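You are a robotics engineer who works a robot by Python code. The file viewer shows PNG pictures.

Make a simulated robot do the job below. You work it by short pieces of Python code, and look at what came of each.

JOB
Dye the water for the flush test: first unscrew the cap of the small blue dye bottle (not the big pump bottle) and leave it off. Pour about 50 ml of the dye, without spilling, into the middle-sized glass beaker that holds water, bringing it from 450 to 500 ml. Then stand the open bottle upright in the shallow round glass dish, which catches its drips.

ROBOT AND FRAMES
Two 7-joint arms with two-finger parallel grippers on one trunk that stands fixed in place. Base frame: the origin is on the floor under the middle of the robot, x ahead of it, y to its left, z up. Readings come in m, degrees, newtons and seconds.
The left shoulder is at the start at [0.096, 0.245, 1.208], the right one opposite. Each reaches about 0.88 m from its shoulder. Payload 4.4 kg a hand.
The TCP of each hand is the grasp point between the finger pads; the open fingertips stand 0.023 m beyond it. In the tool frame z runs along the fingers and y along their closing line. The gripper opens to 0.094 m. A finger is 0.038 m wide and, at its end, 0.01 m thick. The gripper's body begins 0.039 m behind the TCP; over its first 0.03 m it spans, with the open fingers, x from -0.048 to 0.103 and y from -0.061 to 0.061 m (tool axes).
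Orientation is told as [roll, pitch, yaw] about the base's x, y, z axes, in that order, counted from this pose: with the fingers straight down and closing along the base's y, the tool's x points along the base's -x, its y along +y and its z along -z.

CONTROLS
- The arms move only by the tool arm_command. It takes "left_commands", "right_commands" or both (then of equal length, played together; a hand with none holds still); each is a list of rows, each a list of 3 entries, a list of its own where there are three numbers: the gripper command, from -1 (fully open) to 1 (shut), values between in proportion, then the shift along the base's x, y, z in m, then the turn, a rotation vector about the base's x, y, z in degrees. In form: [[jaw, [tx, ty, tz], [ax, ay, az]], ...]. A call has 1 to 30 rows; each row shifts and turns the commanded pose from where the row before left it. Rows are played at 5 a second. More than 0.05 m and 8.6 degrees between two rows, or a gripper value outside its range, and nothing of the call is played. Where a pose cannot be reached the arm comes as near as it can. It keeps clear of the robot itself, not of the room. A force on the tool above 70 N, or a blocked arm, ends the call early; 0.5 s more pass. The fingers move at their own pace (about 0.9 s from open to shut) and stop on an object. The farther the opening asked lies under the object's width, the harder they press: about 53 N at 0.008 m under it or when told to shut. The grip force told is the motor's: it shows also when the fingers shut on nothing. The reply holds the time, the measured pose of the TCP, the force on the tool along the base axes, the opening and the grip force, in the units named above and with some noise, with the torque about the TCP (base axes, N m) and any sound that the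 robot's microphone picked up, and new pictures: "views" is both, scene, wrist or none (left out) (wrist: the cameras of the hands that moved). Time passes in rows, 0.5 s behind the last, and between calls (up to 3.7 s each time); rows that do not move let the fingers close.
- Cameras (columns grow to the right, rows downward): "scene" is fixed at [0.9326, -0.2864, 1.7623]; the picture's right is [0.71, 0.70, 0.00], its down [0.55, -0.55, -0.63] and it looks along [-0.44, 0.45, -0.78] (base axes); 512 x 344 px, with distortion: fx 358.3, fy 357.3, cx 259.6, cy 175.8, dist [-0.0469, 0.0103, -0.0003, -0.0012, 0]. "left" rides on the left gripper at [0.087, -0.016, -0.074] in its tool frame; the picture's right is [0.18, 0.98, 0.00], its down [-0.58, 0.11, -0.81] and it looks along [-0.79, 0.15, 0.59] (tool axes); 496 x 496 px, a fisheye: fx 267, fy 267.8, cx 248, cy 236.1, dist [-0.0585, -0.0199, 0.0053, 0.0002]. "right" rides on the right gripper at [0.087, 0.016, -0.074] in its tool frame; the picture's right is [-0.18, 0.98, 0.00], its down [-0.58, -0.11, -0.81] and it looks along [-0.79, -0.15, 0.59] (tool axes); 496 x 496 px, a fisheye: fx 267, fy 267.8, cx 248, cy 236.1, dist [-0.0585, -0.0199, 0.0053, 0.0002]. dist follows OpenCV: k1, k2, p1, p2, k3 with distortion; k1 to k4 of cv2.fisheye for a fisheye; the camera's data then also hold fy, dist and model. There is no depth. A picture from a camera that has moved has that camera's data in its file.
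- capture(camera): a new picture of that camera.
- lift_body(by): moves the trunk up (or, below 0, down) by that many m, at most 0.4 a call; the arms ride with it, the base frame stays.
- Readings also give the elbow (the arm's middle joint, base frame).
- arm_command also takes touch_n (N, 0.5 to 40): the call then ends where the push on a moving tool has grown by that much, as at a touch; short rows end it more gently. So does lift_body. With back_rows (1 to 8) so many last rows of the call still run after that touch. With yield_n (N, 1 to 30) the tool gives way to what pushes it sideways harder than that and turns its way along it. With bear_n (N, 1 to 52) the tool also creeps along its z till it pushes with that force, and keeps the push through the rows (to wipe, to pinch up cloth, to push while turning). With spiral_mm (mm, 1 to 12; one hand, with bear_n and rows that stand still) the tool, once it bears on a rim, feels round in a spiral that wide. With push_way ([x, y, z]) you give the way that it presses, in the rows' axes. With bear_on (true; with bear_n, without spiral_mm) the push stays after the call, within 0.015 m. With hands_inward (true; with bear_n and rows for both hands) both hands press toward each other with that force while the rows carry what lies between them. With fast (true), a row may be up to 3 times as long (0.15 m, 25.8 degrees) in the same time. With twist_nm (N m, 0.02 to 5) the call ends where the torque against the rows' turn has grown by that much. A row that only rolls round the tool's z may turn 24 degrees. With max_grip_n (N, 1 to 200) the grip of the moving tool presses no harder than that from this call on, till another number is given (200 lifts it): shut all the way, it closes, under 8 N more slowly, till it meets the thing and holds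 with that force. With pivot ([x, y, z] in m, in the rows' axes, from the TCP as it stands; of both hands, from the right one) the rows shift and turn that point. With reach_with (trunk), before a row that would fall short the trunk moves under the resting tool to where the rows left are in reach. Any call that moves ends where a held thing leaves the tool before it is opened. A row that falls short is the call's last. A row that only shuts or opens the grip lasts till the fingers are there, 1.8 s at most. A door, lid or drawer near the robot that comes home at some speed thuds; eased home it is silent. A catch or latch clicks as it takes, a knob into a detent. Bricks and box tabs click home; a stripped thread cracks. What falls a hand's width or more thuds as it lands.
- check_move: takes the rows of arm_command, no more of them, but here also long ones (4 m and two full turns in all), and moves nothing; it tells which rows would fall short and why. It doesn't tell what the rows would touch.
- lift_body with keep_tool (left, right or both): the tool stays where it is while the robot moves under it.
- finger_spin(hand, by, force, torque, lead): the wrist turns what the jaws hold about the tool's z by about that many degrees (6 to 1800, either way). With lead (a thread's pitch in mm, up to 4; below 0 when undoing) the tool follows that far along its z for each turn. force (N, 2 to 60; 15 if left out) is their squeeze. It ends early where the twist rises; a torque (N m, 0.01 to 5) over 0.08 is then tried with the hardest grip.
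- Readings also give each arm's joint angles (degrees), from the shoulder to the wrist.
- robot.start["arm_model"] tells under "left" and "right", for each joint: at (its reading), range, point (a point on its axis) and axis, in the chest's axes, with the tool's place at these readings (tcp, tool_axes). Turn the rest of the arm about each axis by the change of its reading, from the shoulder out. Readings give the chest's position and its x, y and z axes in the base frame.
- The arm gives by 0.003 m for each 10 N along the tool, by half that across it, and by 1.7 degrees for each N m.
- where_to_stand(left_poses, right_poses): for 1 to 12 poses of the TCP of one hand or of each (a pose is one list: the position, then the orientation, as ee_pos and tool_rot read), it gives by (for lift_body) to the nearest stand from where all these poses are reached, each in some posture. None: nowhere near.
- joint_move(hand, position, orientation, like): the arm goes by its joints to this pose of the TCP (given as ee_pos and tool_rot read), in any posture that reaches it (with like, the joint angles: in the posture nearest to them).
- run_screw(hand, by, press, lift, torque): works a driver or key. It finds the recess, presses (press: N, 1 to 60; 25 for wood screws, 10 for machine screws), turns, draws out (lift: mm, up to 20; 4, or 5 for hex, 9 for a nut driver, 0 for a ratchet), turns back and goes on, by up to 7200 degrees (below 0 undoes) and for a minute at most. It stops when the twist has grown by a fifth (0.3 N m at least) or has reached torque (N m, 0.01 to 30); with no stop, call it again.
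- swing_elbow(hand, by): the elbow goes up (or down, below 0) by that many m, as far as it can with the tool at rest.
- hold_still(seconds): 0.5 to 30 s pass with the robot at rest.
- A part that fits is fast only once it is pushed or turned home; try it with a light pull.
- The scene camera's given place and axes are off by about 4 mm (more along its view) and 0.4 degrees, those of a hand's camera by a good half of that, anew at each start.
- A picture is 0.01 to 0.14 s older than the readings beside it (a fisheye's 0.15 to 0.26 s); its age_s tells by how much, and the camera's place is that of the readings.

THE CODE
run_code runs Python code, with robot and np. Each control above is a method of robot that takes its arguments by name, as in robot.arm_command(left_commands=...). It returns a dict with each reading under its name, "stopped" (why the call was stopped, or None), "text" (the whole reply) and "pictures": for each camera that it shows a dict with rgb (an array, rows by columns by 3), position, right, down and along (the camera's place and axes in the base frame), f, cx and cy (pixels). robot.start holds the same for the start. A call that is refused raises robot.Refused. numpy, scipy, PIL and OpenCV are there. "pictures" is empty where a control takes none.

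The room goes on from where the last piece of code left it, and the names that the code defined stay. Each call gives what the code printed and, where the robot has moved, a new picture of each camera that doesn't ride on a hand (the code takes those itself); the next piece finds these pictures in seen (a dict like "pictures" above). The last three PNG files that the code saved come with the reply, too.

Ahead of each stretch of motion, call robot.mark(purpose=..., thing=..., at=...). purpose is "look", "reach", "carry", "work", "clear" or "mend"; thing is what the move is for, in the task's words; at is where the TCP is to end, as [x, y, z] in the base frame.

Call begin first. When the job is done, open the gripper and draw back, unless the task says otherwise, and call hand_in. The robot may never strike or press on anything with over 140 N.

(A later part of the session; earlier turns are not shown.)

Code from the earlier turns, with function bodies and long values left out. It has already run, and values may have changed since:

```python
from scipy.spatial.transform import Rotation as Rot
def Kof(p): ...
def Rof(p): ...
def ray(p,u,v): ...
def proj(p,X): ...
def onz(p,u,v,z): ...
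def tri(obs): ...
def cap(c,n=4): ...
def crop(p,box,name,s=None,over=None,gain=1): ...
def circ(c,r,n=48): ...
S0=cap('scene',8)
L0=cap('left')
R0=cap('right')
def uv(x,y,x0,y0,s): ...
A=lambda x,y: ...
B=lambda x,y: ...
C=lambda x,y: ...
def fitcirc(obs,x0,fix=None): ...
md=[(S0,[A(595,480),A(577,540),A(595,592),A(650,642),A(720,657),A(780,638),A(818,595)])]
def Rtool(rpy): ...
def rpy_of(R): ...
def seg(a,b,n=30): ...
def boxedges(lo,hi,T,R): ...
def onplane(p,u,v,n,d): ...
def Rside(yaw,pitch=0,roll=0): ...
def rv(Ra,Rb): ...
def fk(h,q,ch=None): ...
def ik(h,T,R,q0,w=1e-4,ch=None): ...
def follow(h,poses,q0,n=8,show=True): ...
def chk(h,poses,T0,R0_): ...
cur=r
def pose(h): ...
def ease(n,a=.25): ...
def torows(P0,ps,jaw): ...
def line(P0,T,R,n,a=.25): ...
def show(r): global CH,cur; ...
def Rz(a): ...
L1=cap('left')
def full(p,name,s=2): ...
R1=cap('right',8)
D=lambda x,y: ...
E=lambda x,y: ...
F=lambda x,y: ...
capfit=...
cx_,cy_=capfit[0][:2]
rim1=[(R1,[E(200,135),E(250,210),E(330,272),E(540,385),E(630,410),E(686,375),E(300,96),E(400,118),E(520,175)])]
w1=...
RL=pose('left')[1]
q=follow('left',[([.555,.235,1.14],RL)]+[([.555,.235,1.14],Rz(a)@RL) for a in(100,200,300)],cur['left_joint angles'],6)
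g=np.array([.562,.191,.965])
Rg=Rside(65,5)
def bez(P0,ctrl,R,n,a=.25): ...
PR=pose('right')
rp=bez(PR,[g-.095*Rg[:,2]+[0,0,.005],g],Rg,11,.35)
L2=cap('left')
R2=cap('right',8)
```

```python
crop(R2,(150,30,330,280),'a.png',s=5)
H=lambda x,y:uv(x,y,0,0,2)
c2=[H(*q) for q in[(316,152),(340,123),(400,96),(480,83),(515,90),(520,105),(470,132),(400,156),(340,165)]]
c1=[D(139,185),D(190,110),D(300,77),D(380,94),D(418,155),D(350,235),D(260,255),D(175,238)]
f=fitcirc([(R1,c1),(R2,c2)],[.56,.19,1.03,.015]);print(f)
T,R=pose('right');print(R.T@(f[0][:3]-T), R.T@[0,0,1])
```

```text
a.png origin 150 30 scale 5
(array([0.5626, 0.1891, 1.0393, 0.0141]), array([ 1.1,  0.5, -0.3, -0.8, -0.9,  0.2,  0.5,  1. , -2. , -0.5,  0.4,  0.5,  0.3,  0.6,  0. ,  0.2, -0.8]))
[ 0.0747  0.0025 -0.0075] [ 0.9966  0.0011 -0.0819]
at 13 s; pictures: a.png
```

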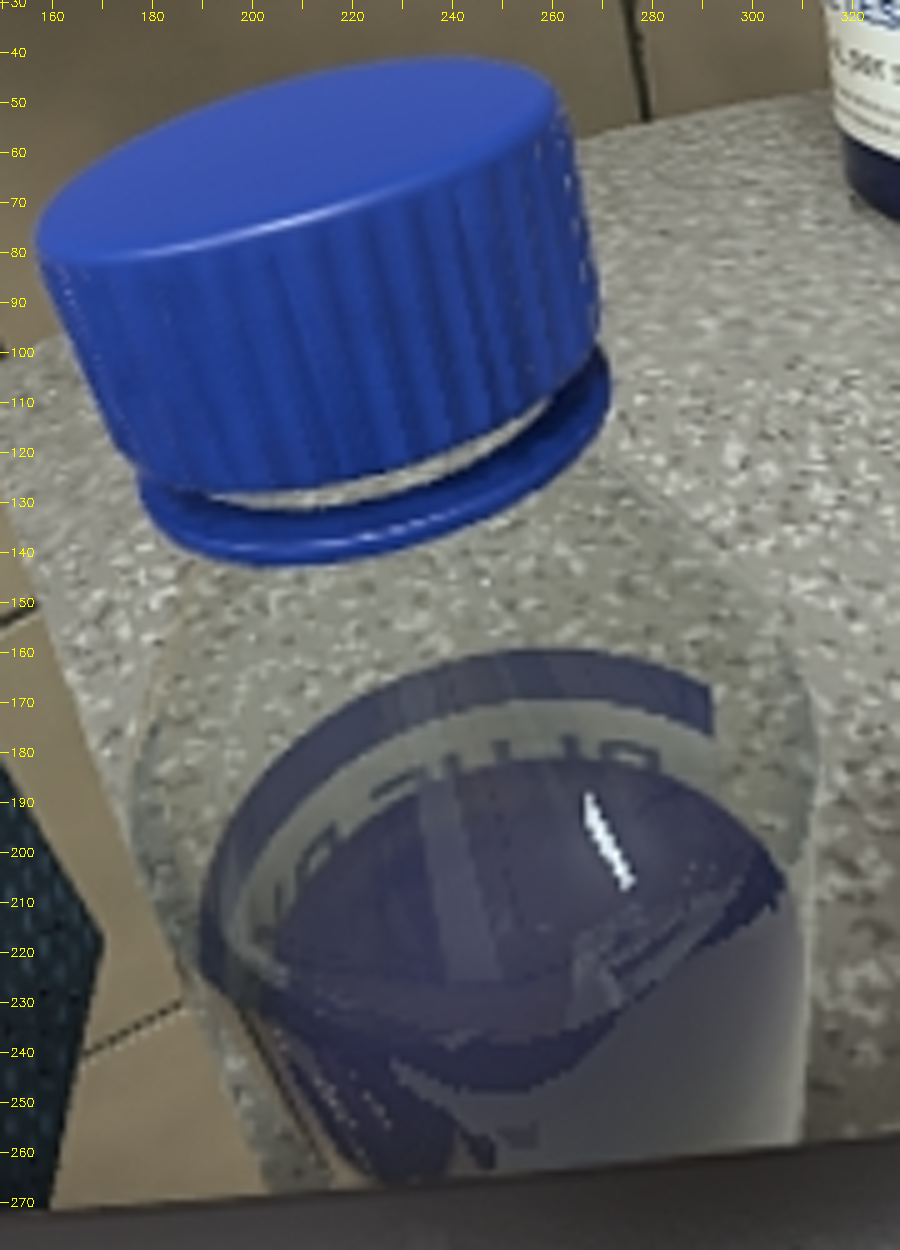

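```python
show(robot.arm_command(right_commands=[[1,[0,0,0],[0,0,0]]],max_grip_n=45))
R3=cap('right',8);crop(R3,(150,30,330,280),'a.png',s=5)
Tgr,Rgr=pose('right')
```

```text
stopped: None
t: 14.5
left_ee_pos: [0.5307, 0.2362, 1.241]
left_tool_rot: [-0.1, -0.1, 165.2]
left_force: [0.5, -0.9, 0.0]
left_mean force: [-0.02, -0.18, -0.23]
left_ft_torque: [0.0, -0.04, -0.01]
left_grip_width: 0.061
left_grasp_force: 0.0
left_joint angles: [-42.6, 141.1, 68.4, 105.0, 123.9, -82.9, -146.3]
left_elbow: [0.2843, 0.4782, 1.4304]
right_ee_pos: [0.5608, 0.1913, 0.9646]
right_tool_rot: [1.1, 85.3, -113.6]
right_force: [0.1, -0.6, -0.4]
right_mean force: [0.14, 0.09, 0.15]
right_ft_torque: [0.01, 0.04, 0.01]
right_grip_width: 0.053
right_grasp_force: 41.5
right_joint angles: [43.8, 11.0, -48.7, 94.8, -145.0, 20.2, -1.3]
right_elbow: [0.3312, -0.2575, 0.9098]
right joints allow a turn about the tool's z of: [50.0, -200.0]
trunk travel left (down, up): [-0.221, 0.168]
chest position: [0.0722, 0.0004, 1.2127]
chest axes: [[0.9863, 0.0, -0.1648], [0.0, 1.0, 0.0], [0.1648, 0.0, 0.9863]]
a.png origin 150 30 scale 5
at 15 s; pictures: scene, a.png
```

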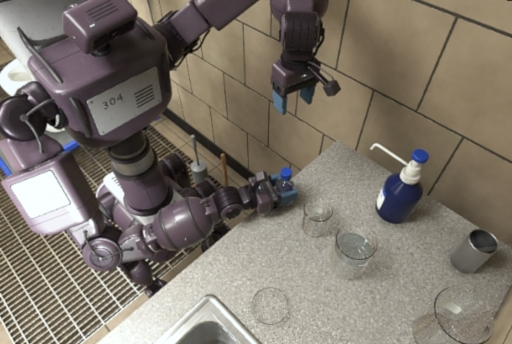

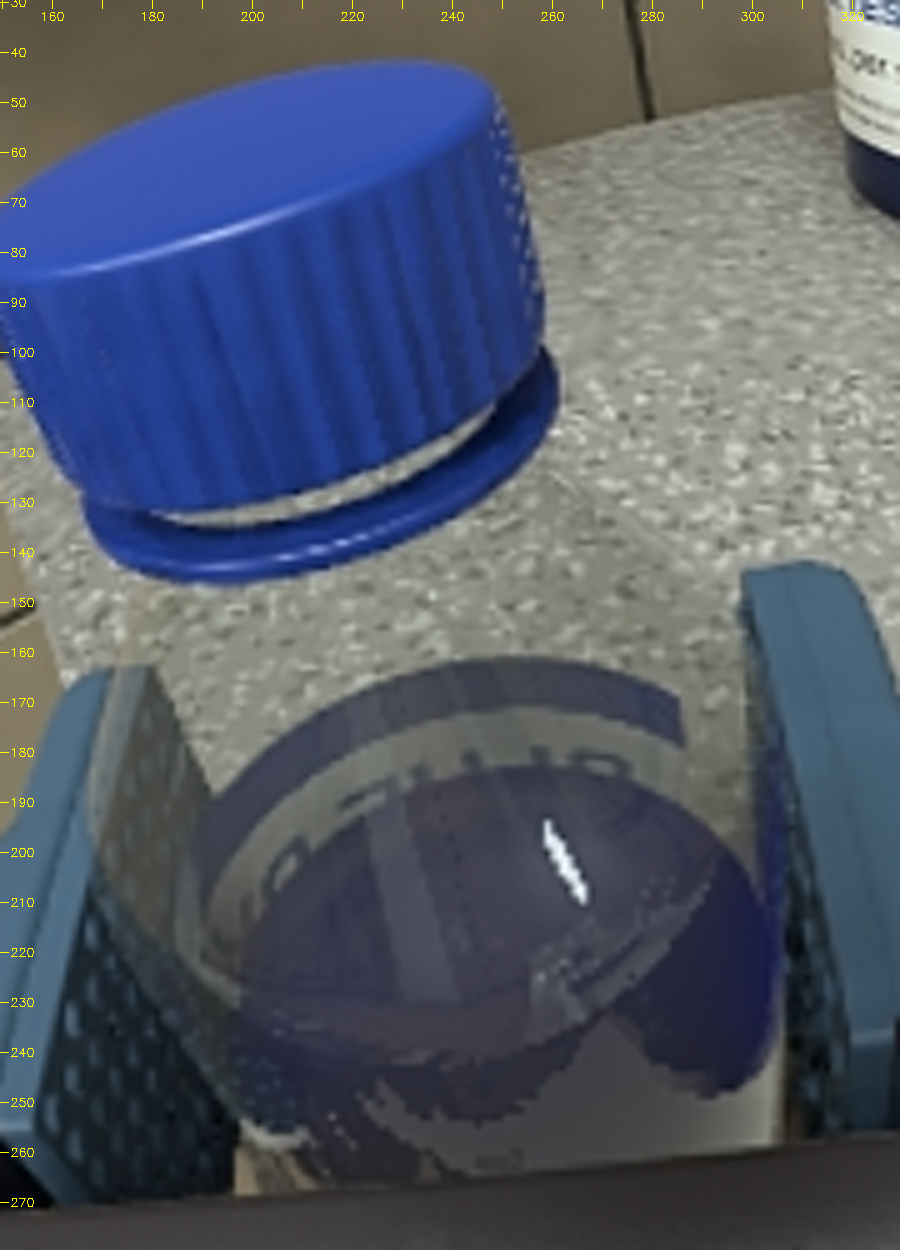

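```python
up_t=Rgr.T@np.array([0,0,1.])
PR=pose('right');PL=pose('left')
U=np.array([.557,.228,1.065])
robot.mark(purpose='reach',thing='cap of the small blue dye bottle',at=[.556,.227,1.148])
rp=bez(PR,[PR[0]+[0,0,.06],U],Rgr,10,.4)
lp=bez(PL,[[.556,.227,1.23],[.556,.227,1.178]],Rtool([0,0,165]),10,.4)
rr=torows(PR,rp,1);lr=torows(PL,lp,-.1)
t=robot.check_move(right_commands=rr,left_commands=lr)['text'];print(t)
if 'every' in t: show(robot.arm_command(right_commands=rr,left_commands=lr))
L4=cap('left');R4=cap('right',8)
full(L4,'a.png');full(R4,'b.png')
```

```text
every row is in reach
stopped: None
t: 16.9
left_ee_pos: [0.5568, 0.2251, 1.1783]
left_tool_rot: [0.1, -0.1, 164.9]
left_force: [0.7, -0.2, 0.3]
left_ft_torque: [0.02, 0.03, -0.02]
left_grip_width: 0.0516
left_grasp_force: 0.1
left_joint angles: [-49.8, 145.0, 67.4, 103.8, 119.8, -75.4, -146.3]
left_elbow: [0.3144, 0.4616, 1.4084]
right_ee_pos: [0.5591, 0.2277, 1.0656]
right_tool_rot: [0.7, 85.4, -114.1]
right_force: [0.3, -0.8, -1.5]
right_ft_torque: [0.03, 0.01, 0.02]
right_grip_width: 0.0529
right_grasp_force: 41.1
right_joint angles: [49.4, 3.7, -42.2, 98.8, -150.0, 34.3, 3.8]
right_elbow: [0.3565, -0.203, 0.93]
left joints allow a turn about the tool's z of: [30.0, -320.0]
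right joints allow a turn about the tool's z of: [0.0, -200.0]
trunk travel left (down, up): [-0.221, 0.168]
chest position: [0.0724, 0.0004, 1.2129]
chest axes: [[0.9864, 0.0001, -0.1646], [-0.0001, 1.0, 0.0001], [0.1646, 0.0, 0.9864]]
at 17 s; pictures: scene, a.png, b.png
```

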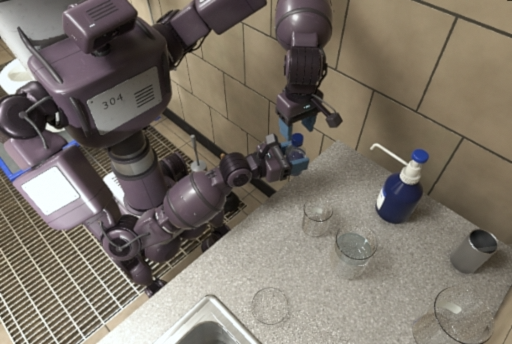

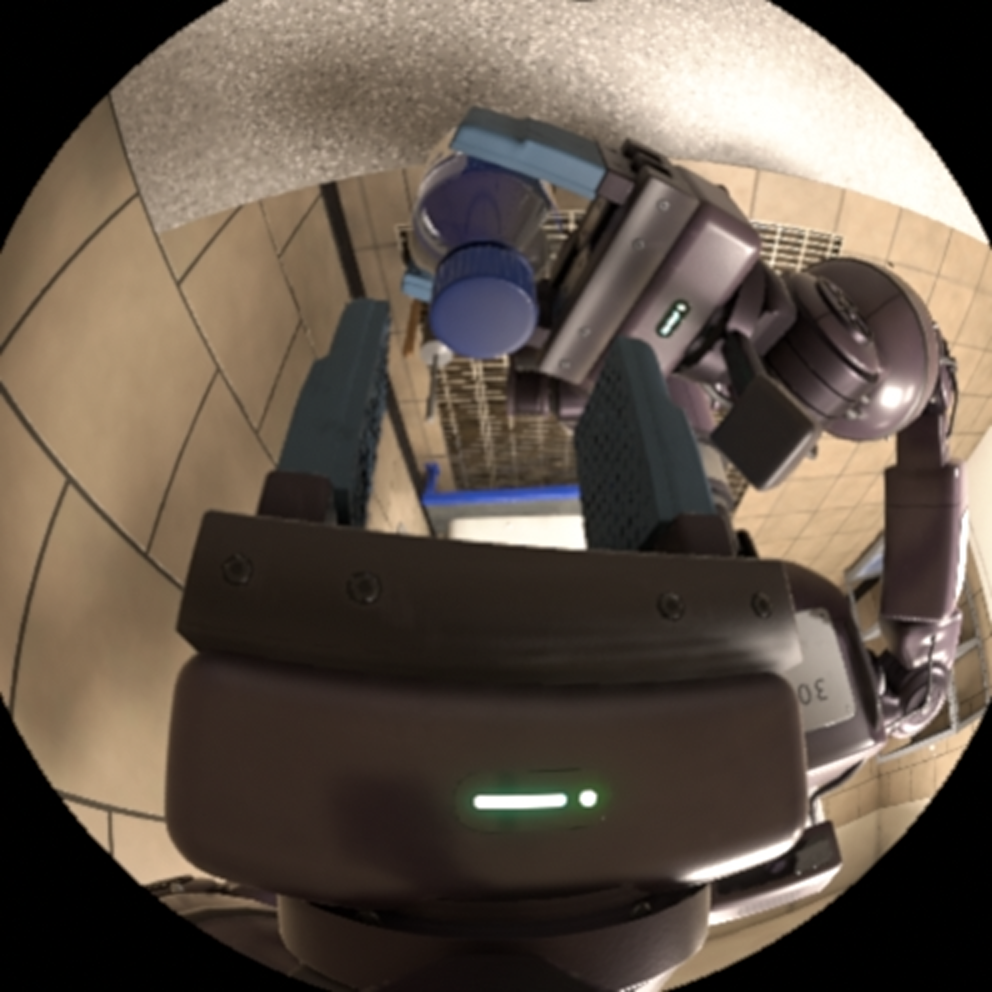

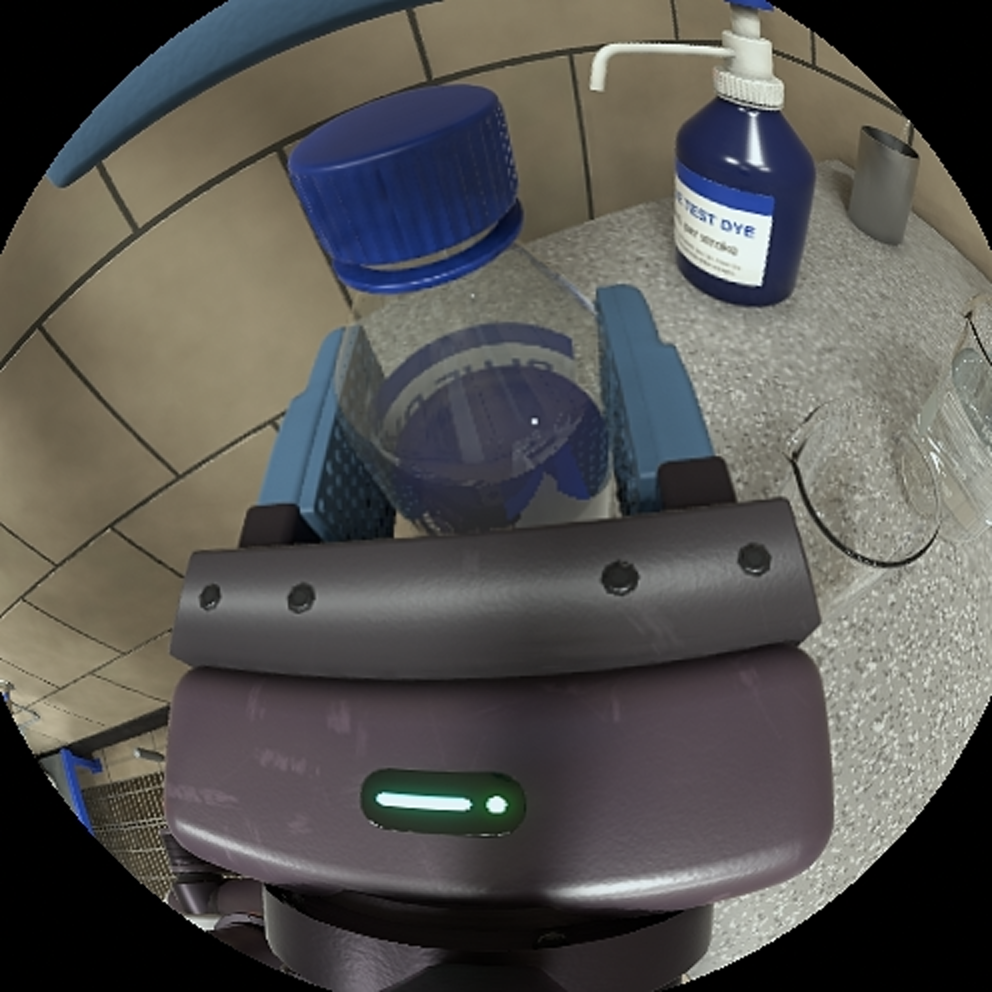

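```python
TL_,RL_=pose('left');TR_,RR_=pose('right')
def fing(T,R,w):
    out=[]
    for s in(-1,1):
        y=s*w/2
        out+= [seg([.019,y,.023],[-.019,y,.023])@R.T+T,seg([.019,y,.023],[.019,y,-.039])@R.T+T,seg([-.019,y,.023],[-.019,y,-.039])@R.T+T]
    return out
capR=TR_+RR_@np.array([.0747,0,-.0075]);print(capR)
crop(L4,(160,100,340,280),'a.png',over=fing(TL_,RL_,.0516)+[circ(capR,.0143)])
crop(R2,(90,110,410,290),'b.png',over=fing(np.array([0.561, 0.1913, 0.9643]),Rtool([0.8, 85.3, -114.1]),.0941))
```

```text
[0.5584 0.2264 1.1407]
a.png origin 160 100 scale 6
b.png origin 90 110 scale 3
at 17 s; pictures: a.png, b.png
```

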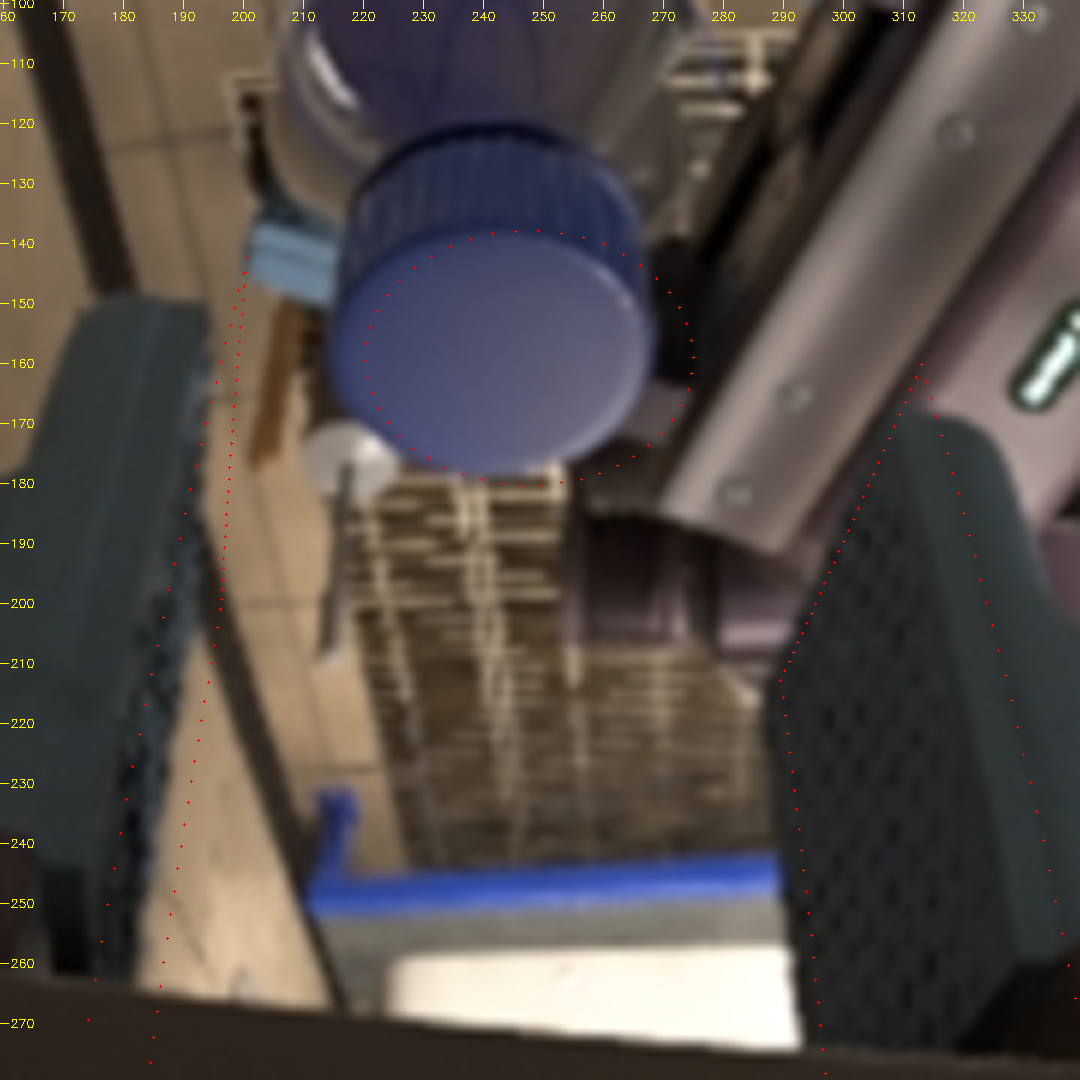

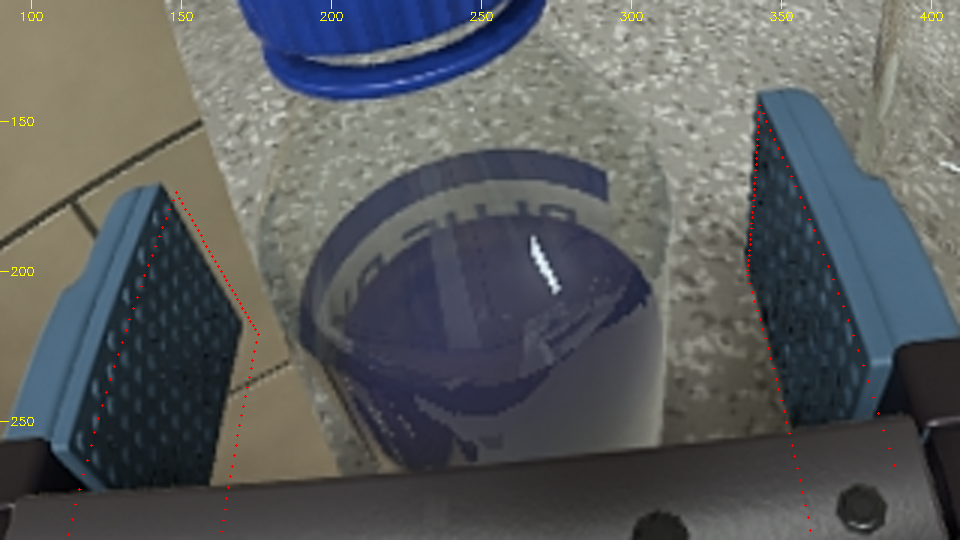

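```python
PL=pose('left')
lp=line(PL,[.560,.2268,1.147],Rtool([0,0,165]),5,.4)
show(robot.arm_command(left_commands=torows(PL,lp,0.1)))
L5=cap('left');R5=cap('right',4)
crop(L5,(160,100,340,280),'a.png');full(R5,'b.png')
```

```text
stopped: None
t: 18.3
left_ee_pos: [0.559, 0.2272, 1.1448]
left_tool_rot: [0.0, -0.2, 164.9]
left_force: [0.2, -0.2, 0.5]
left_ft_torque: [-0.02, 0.01, 0.04]
left_grip_width: 0.0419
left_grasp_force: 0.1
left_joint angles: [-52.2, 146.0, 65.8, 104.4, 117.9, -71.7, -146.0]
left_elbow: [0.3215, 0.4601, 1.4012]
right_ee_pos: [0.5588, 0.2276, 1.0656]
right_tool_rot: [1.1, 85.3, -113.9]
right_force: [0.9, 0.1, -1.4]
right_ft_torque: [0.0, 0.0, 0.0]
right_grip_width: 0.0529
right_grasp_force: 41.0
right_joint angles: [49.4, 3.7, -42.2, 98.9, -150.0, 34.3, 3.8]
right_elbow: [0.3565, -0.203, 0.93]
left joints allow a turn about the tool's z of: [30.0, -320.0]
trunk travel left (down, up): [-0.221, 0.168]
chest position: [0.0721, 0.0003, 1.2129]
chest axes: [[0.9864, 0.0, -0.1645], [0.0, 1.0, 0.0001], [0.1645, -0.0001, 0.9864]]
a.png origin 160 100 scale 6
at 18 s; pictures: scene, a.png, b.png
```

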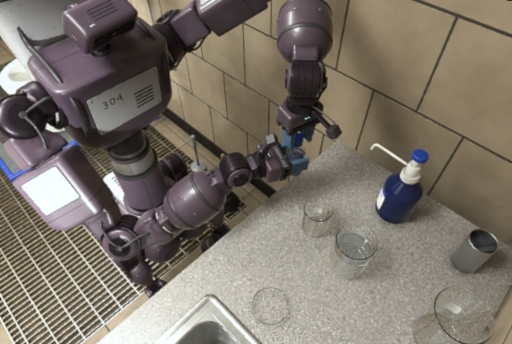

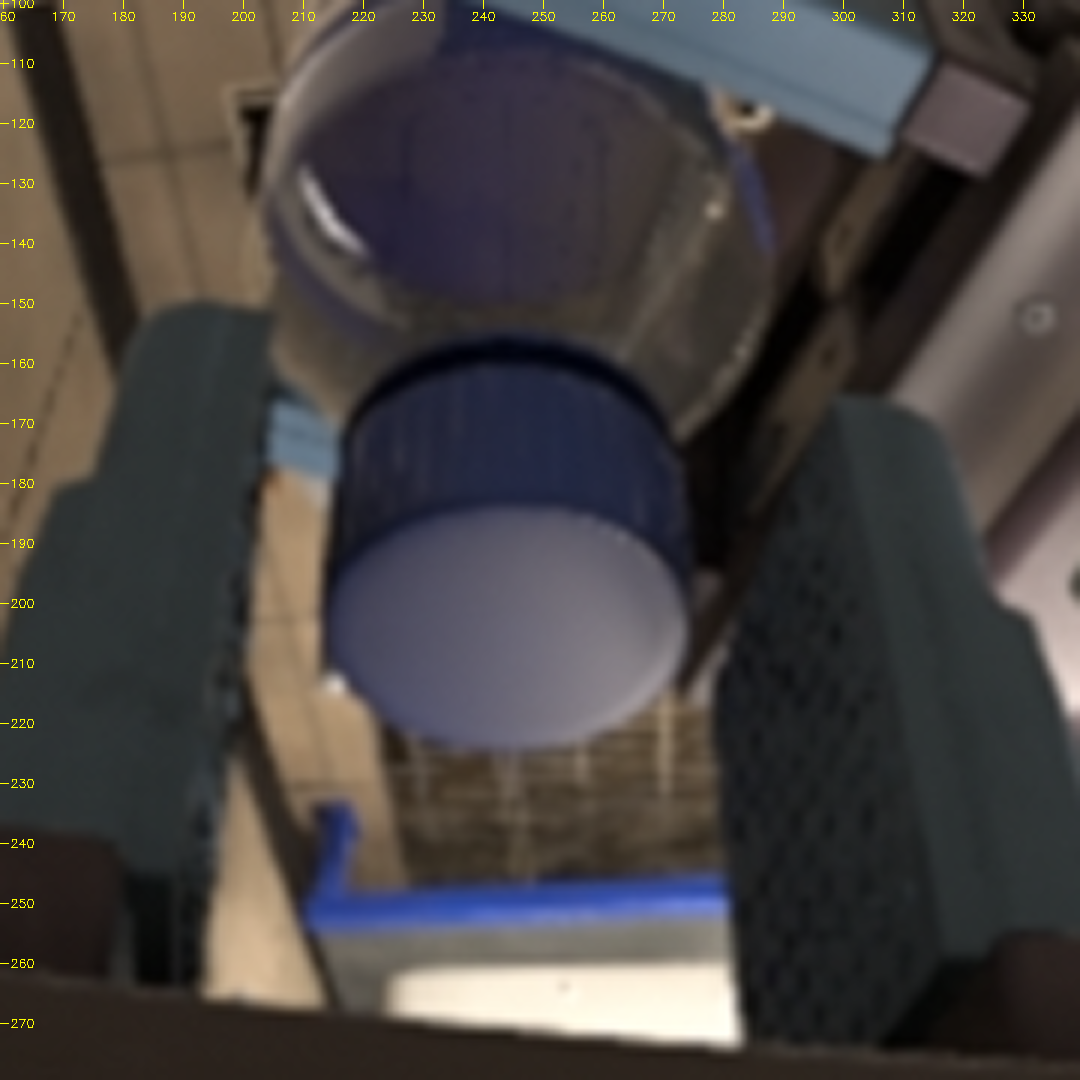

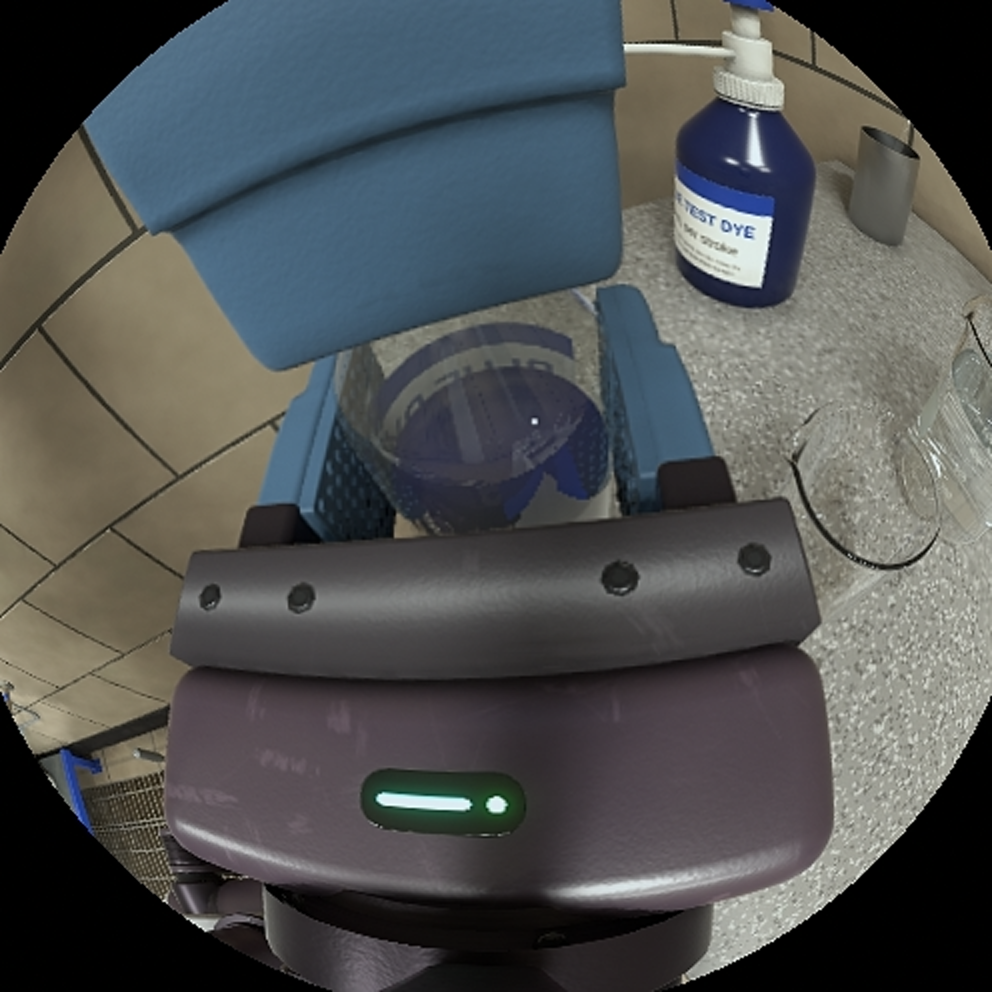

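```python
TL_,RL_=pose('left')
ny=RL_[:,1]
for q in [(255,360),(622,262),(280,371),(610,279),(440,320)]:
    X=onplane(R5,*H(*q),ny,ny@TL_+.021+.007);print(X,RL_.T@(X-TL_))
G=lambda x,y:uv(x,y,150,30,5)
c4=[H(*q) for q in[(289,160),(312,130),(375,99),(455,85),(490,91),(496,106),(445,134),(375,160),(312,171)]]
f=fitcirc([(R4,c4)],[.56,.226,1.14,.0141],{3:.0141});print(f)
print('cap bottom',fitcirc([(R4,[G(*q) for q in[(150,512),(250,508),(350,480),(450,432),(500,398)]])],[.56,.226,1.12,.0141],{0:f[0][0],1:f[0][1],3:.0143}))
J=lambda x,y:uv(x,y,160,100,6)
print(fitcirc([(L5,[J(*q) for q in[(328,620),(390,538),(510,505),(640,545),(688,620),(630,715),(500,750),(380,720)]]),(L4,[J(*q) for q in[(331,350),(390,262),(490,231),(600,262),(653,345),(600,440),(490,476),(380,437)]])],[.56,.226,1.14,.0141]))
```

```text
[0.5325 0.2053 1.1281] [-0.0198  0.028   0.0168]
[0.5693 0.1954 1.127 ] [0.0182 0.028  0.0177]
[0.5341 0.2049 1.1254] [-0.0181  0.028   0.0194]
[0.5679 0.1958 1.1252] [0.0169 0.028  0.0196]
[0.5511 0.2003 1.1252] [-0.0005  0.028   0.0196]
(array([0.5576, 0.2258, 1.1397, 0.0141]), array([-1. ,  0.4,  0.9, -0.7, -0.7,  0.3,  0.3,  0.7, -0.4]))
cap bottom (array([0.5576, 0.2258, 1.1255, 0.0143]), array([-0.4,  0.1,  0.2,  0. ,  0. ]))
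(array([0.5518, 0.2303, 1.1307, 0.0149]), array([-0.4, -0.5,  0.1,  0.3,  0.3, -0.3, -0.2,  0.3,  0.6, -0.1, -0.1,  0. ,  0.1, -0.4,  0.1,  0.1]))
at 18 s; pictures: none, as the robot has not moved
```

```python
Z=[0,0,0]
show(robot.arm_command(left_commands=[[1,[0,0,.0015],Z],[1,Z,Z],[1,Z,Z],[1,Z,Z]],max_grip_n=45))
L6=cap('left');crop(L6,(160,100,340,280),'a.png')
rows=[[1,[0,0,.0001],[0,0,12]] for i in range(25)]
print(robot.check_move(left_commands=rows)['text'])
```

```text
stopped: None
t: 19.4
left_ee_pos: [0.5595, 0.2281, 1.1482]
left_tool_rot: [-0.1, -0.1, 164.9]
left_force: [1.5, 2.5, -0.7]
left_mean force: [0.47, 1.18, 0.21]
left_ft_torque: [0.1, -0.04, -0.01]
left_grip_width: 0.0282
left_grasp_force: 42.1
left_joint angles: [-52.0, 145.9, 65.8, 104.5, 117.9, -72.0, -145.9]
left_elbow: [0.3198, 0.4629, 1.4042]
right_ee_pos: [0.5581, 0.2262, 1.0654]
right_tool_rot: [1.4, 85.4, -113.4]
right_force: [-1.9, -1.3, -1.3]
right_mean force: [-0.59, -0.99, -1.11]
right_ft_torque: [0.12, -0.11, 0.0]
right_grip_width: 0.0529
right_grasp_force: 40.6
right_joint angles: [49.3, 3.7, -42.2, 98.9, -150.1, 34.1, 3.7]
right_elbow: [0.3565, -0.203, 0.93]
left joints allow a turn about the tool's z of: [30.0, -320.0]
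trunk travel left (down, up): [-0.221, 0.168]
chest position: [0.0721, 0.0004, 1.2129]
chest axes: [[0.9864, 0.0, -0.1645], [0.0, 1.0, 0.0], [0.1645, 0.0, 0.9864]]
a.png origin 160 100 scale 6
every row is in reach
at 19 s; pictures: scene, a.png
```

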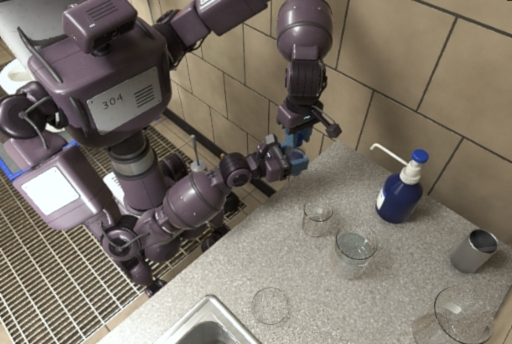

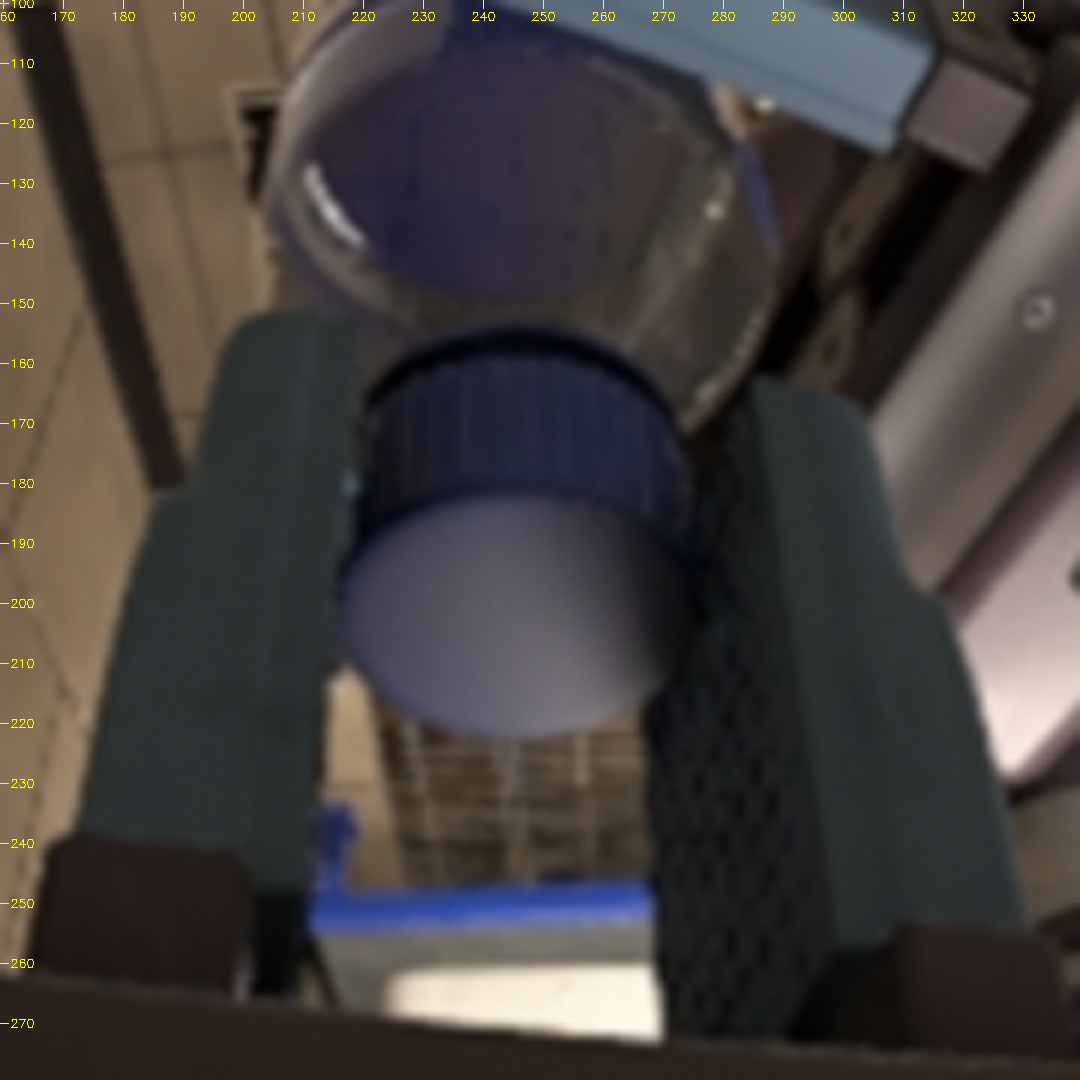

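```python
robot.mark(purpose='work',thing='cap of the small blue dye bottle',at=[.5595,.2275,1.152])
angs=[4,6,10,15]+[20]*12+[15,10]
print(sum(angs))
show(robot.arm_command(left_commands=[[1,[0,0,.004*a/360],[0,0,a]] for a in angs]+[[1,Z,Z]]*3,twist_nm=2.0))
L7=cap('left');R7=cap('right',4)
crop(L7,(160,100,340,280),'a.png');full(R7,'b.png')
```

```text
300
stopped: None
t: 24.0
left_ee_pos: [0.5598, 0.2274, 1.1522]
left_tool_rot: [-0.3, 0.1, 105.0]
left_force: [-0.8, -0.2, -1.1]
left_mean force: [0.27, 0.13, -0.12]
left_ft_torque: [0.0, -0.02, 0.0]
left_grip_width: 0.0282
left_grasp_force: 41.8
left_joint angles: [-47.9, 146.7, 61.1, 104.7, 120.4, -70.0, 152.9]
left_elbow: [0.3165, 0.4519, 1.418]
right_ee_pos: [0.5582, 0.2265, 1.0654]
right_tool_rot: [1.1, 85.4, -113.7]
right_force: [0.2, -1.0, -0.6]
right_mean force: [-0.06, -0.2, -1.25]
right_ft_torque: [-0.04, -0.03, 0.03]
right_grip_width: 0.0529
right_grasp_force: 41.2
right_joint angles: [49.5, 3.7, -42.1, 98.9, -150.1, 34.3, 3.8]
right_elbow: [0.3565, -0.203, 0.93]
left joints allow a turn about the tool's z of: [330.0, -20.0]
trunk travel left (down, up): [-0.221, 0.168]
chest position: [0.0722, 0.0004, 1.2125]
chest axes: [[0.9862, 0.0, -0.1653], [0.0, 1.0, 0.0], [0.1653, 0.0, 0.9862]]
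a.png origin 160 100 scale 6
at 24 s; pictures: scene, a.png, b.png
```

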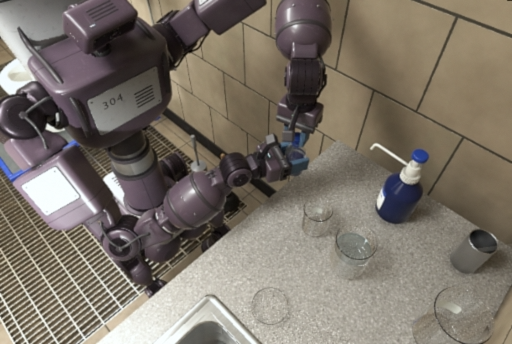

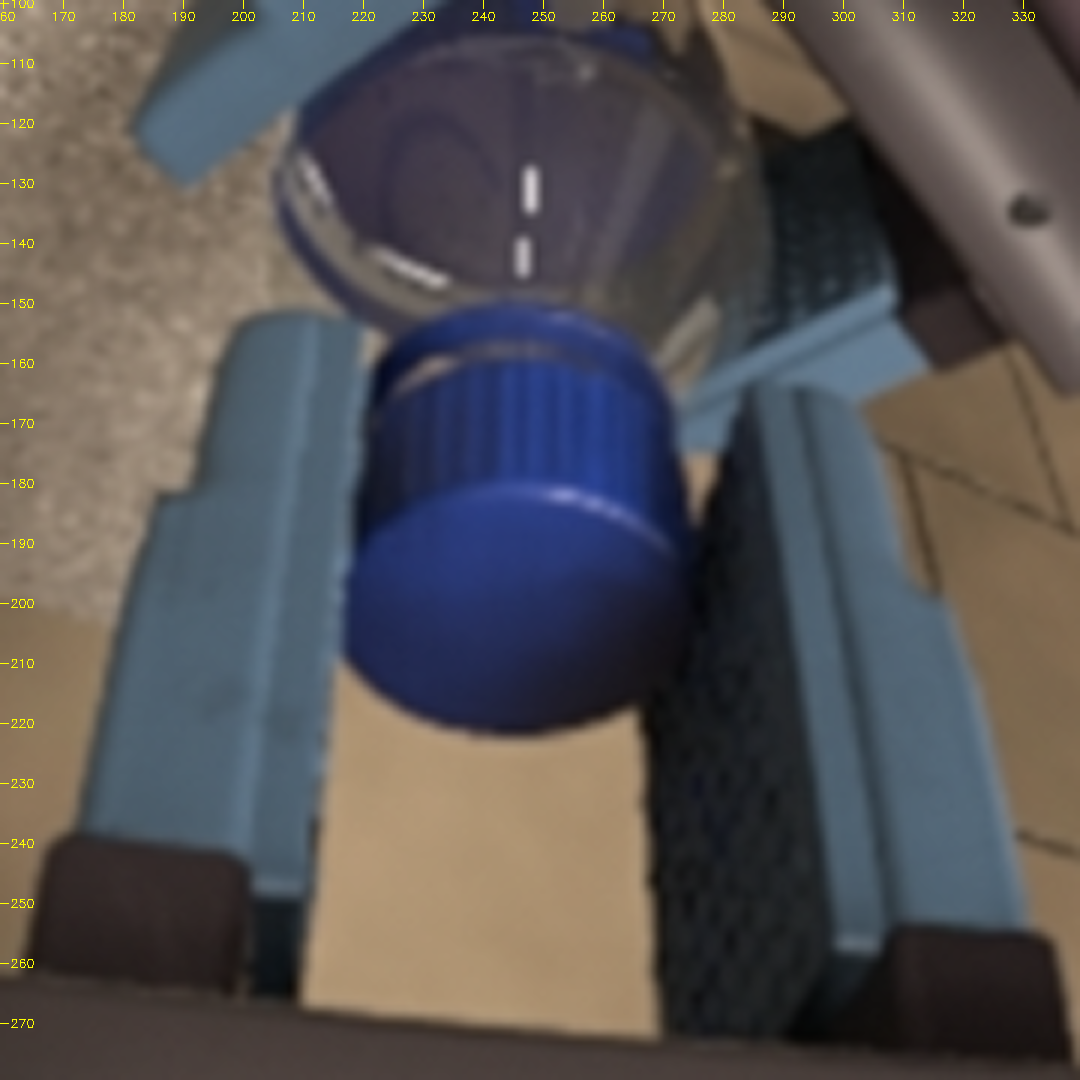

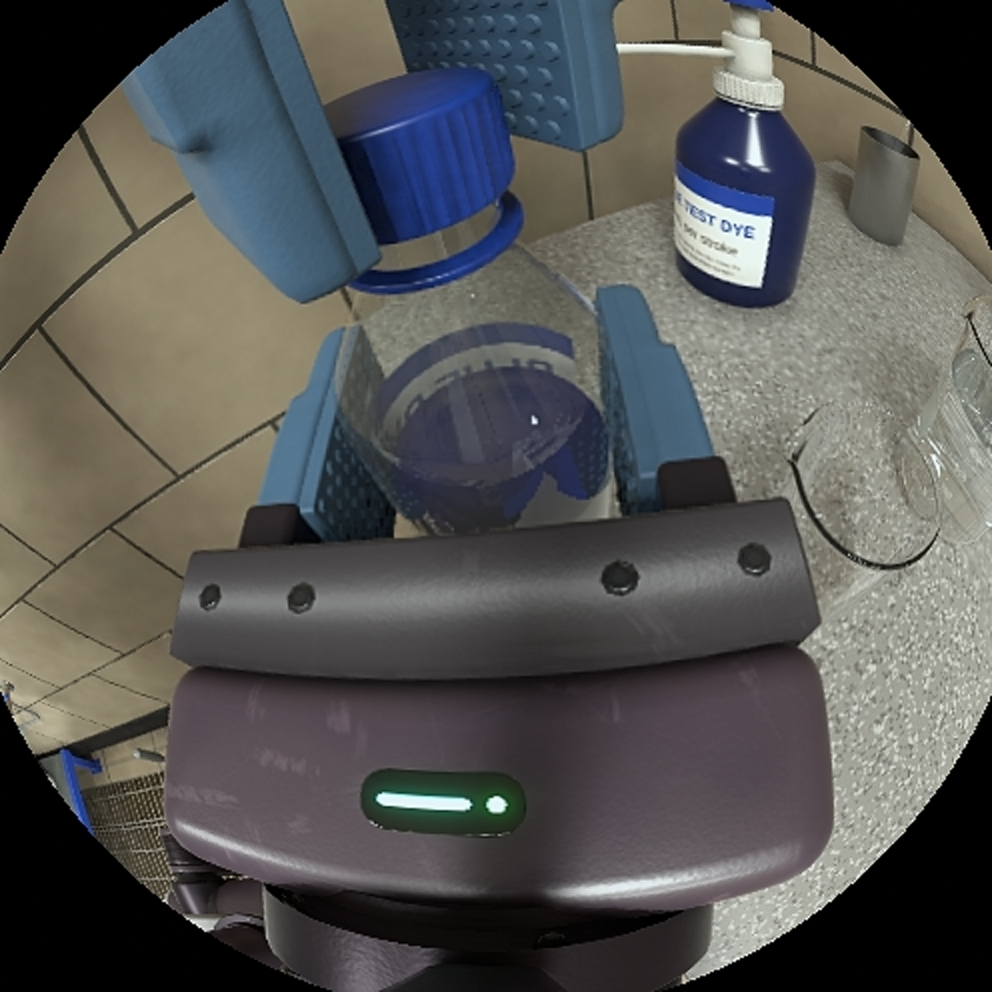

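```python
show(robot.arm_command(left_commands=[[1,[0,0,d],Z] for d in(.001,.001,.0015,.0015,.002,.002,.003,.004,.005,.005)],touch_n=4))
L8=cap('left');R8=cap('right',8)
crop(L8,(160,60,340,240),'a.png');full(R8,'b.png')
```

```text
stopped: None
t: 26.4
left_ee_pos: [0.5599, 0.2262, 1.1772]
left_tool_rot: [-0.3, 0.1, 105.0]
left_force: [0.1, 0.1, -0.1]
left_ft_torque: [0.0, -0.01, 0.0]
left_grip_width: 0.0282
left_grasp_force: 41.2
left_joint angles: [-45.5, 146.3, 61.7, 103.5, 122.3, -72.9, 151.9]
left_elbow: [0.3087, 0.4535, 1.4214]
right_ee_pos: [0.5584, 0.2267, 1.0653]
right_tool_rot: [1.1, 85.3, -113.7]
right_force: [0.2, -0.1, -0.2]
right_ft_torque: [0.0, 0.01, 0.01]
right_grip_width: 0.0529
right_grasp_force: 41.0
right_joint angles: [49.5, 3.7, -42.1, 98.9, -150.1, 34.4, 3.8]
right_elbow: [0.3565, -0.203, 0.93]
left joints allow a turn about the tool's z of: [330.0, -20.0]
trunk travel left (down, up): [-0.221, 0.168]
chest position: [0.0723, 0.0004, 1.2125]
chest axes: [[0.9862, 0.0, -0.1654], [0.0, 1.0, 0.0], [0.1654, 0.0, 0.9862]]
a.png origin 160 60 scale 6
at 26 s; pictures: scene, a.png, b.png
```

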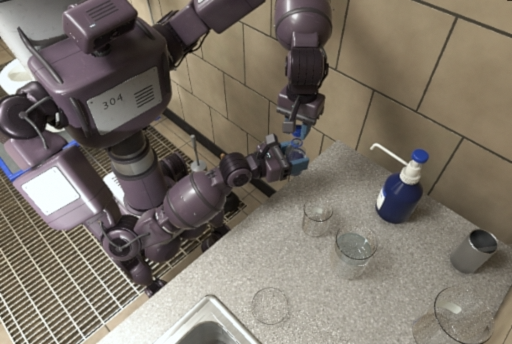

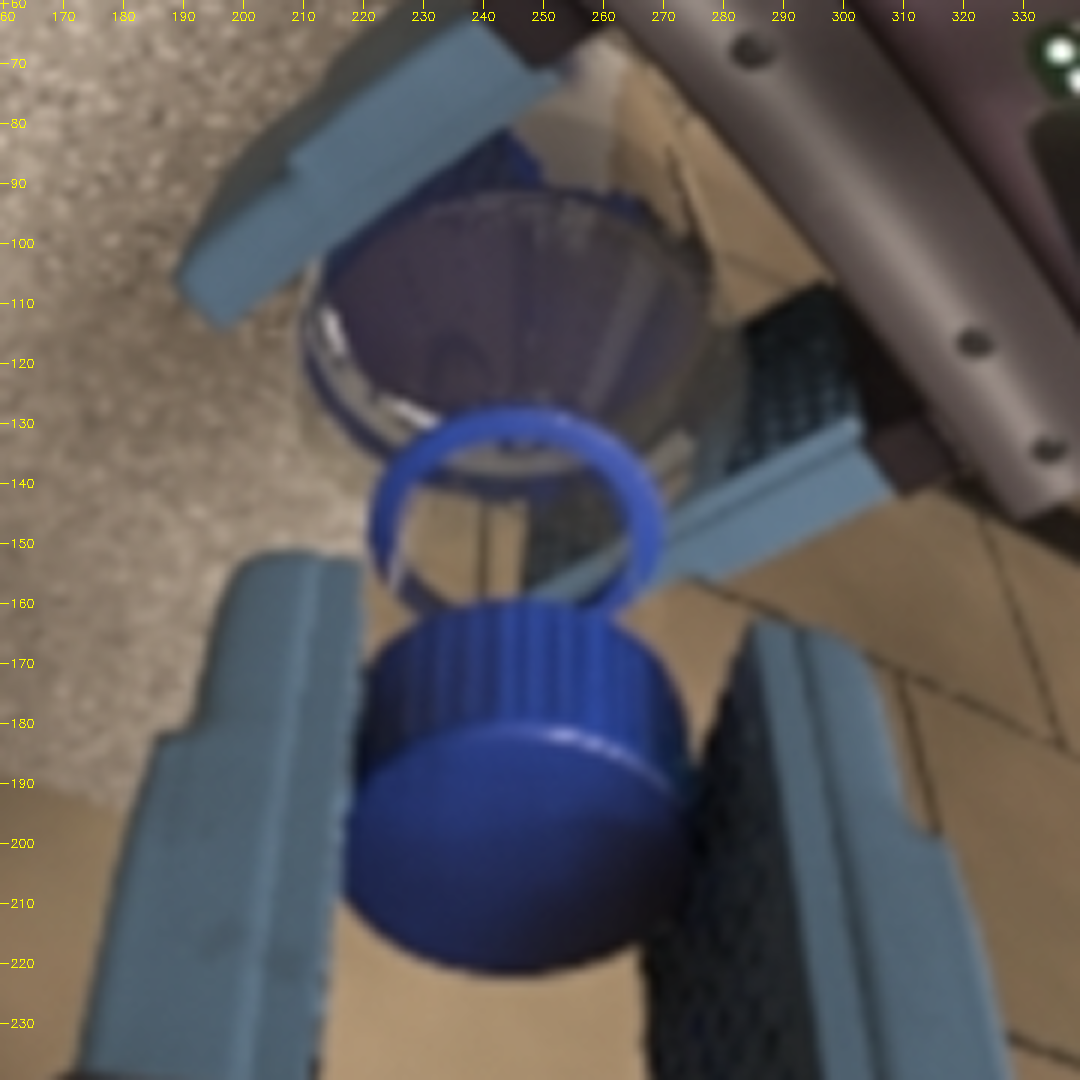

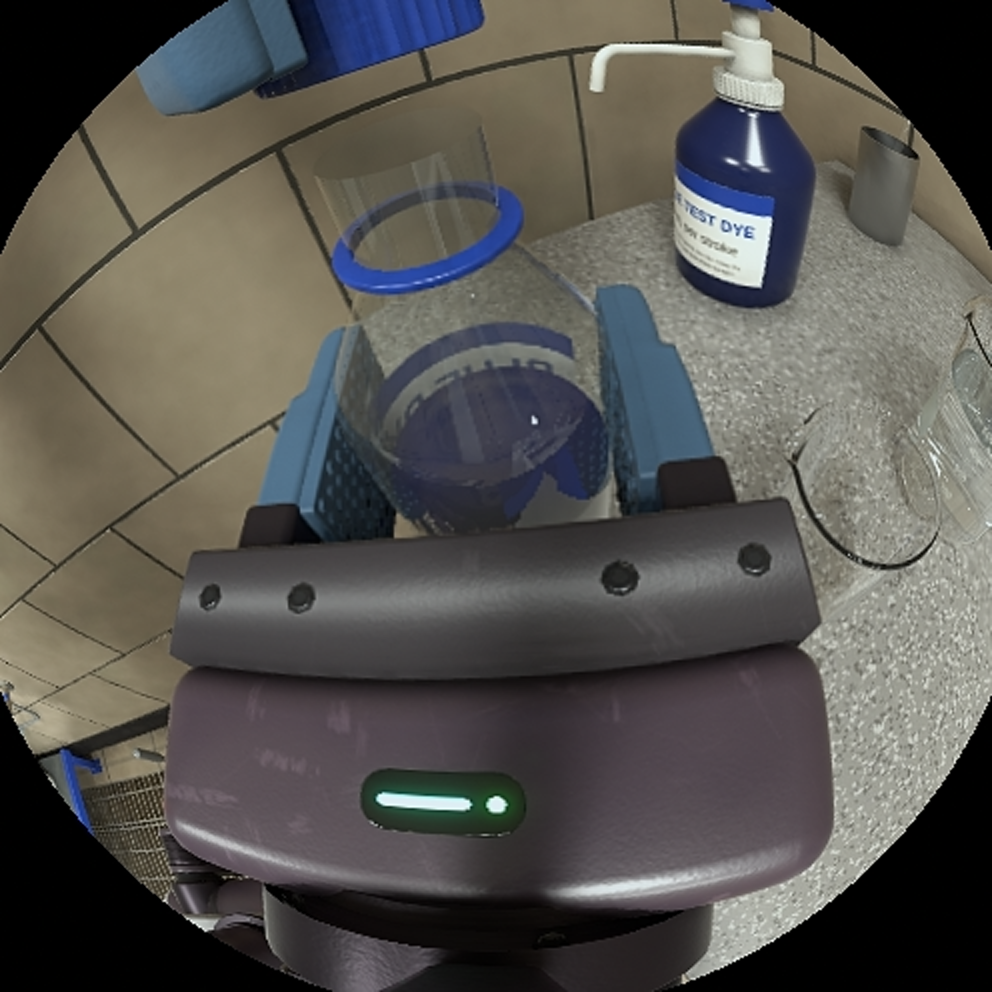

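```python
R8=cap('right',16)
ring=fitcirc([(R8,[H(*q) for q in[(333,262),(345,285),(385,294),(450,282),(505,250),(524,215),(510,188),(470,181),(400,196),(350,228)]])],[.56,.226,1.12,.015],{2:1.12});print(ring)
ax=ring[0][:2]
print('mouth',fitcirc([(R8,[H(*q) for q in[(315,168),(335,177),(400,165),(460,138),(480,115),(450,105),(400,113),(340,140)]])],[.56,.226,1.137,.011],{0:ax[0],1:ax[1]}))
liq=[G(*q) for q in[(240,1000),(260,925),(330,840),(430,785),(540,765),(640,790),(712,860),(690,930),(600,1010),(480,1060),(380,1066),(290,1040)]]
print('liq',fitcirc([(R8,liq)],[.56,.226,1.07,.024],{0:ax[0],1:ax[1]}))
crop(R8,(150,40,320,280),'a.png',s=5,gain=1.6)
crop(R8,(150,40,320,280),'b.png',s=5,over=[circ([*ax,z],r,90) for z,r in[(1.137,.0115),(1.117,.0115),(1.09,.0265),(1.085,.0265),(1.011,.0265)]])
```

```text
(array([0.5568, 0.2266, 1.12  , 0.0147]), array([-0.3, -0. ,  0.2,  0.4, -0.1, -0.6,  0.3,  0.2, -0. ,  0. ]))
mouth (array([0.5568, 0.2266, 1.1361, 0.0113]), array([-0.2, -0.1,  0.4, -0.2, -0.1,  0.2,  0.2, -0.3]))
liq (array([0.5568, 0.2266, 1.0725, 0.0172]), array([ 3.8,  1.6, -1.2, -2.6, -1.4,  0.5,  2.6,  0.7, -2.2, -2.4, -0.9,  1.6]))
a.png origin 150 40 scale 5
b.png origin 150 40 scale 5
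at 26 s; pictures: a.png, b.png
```

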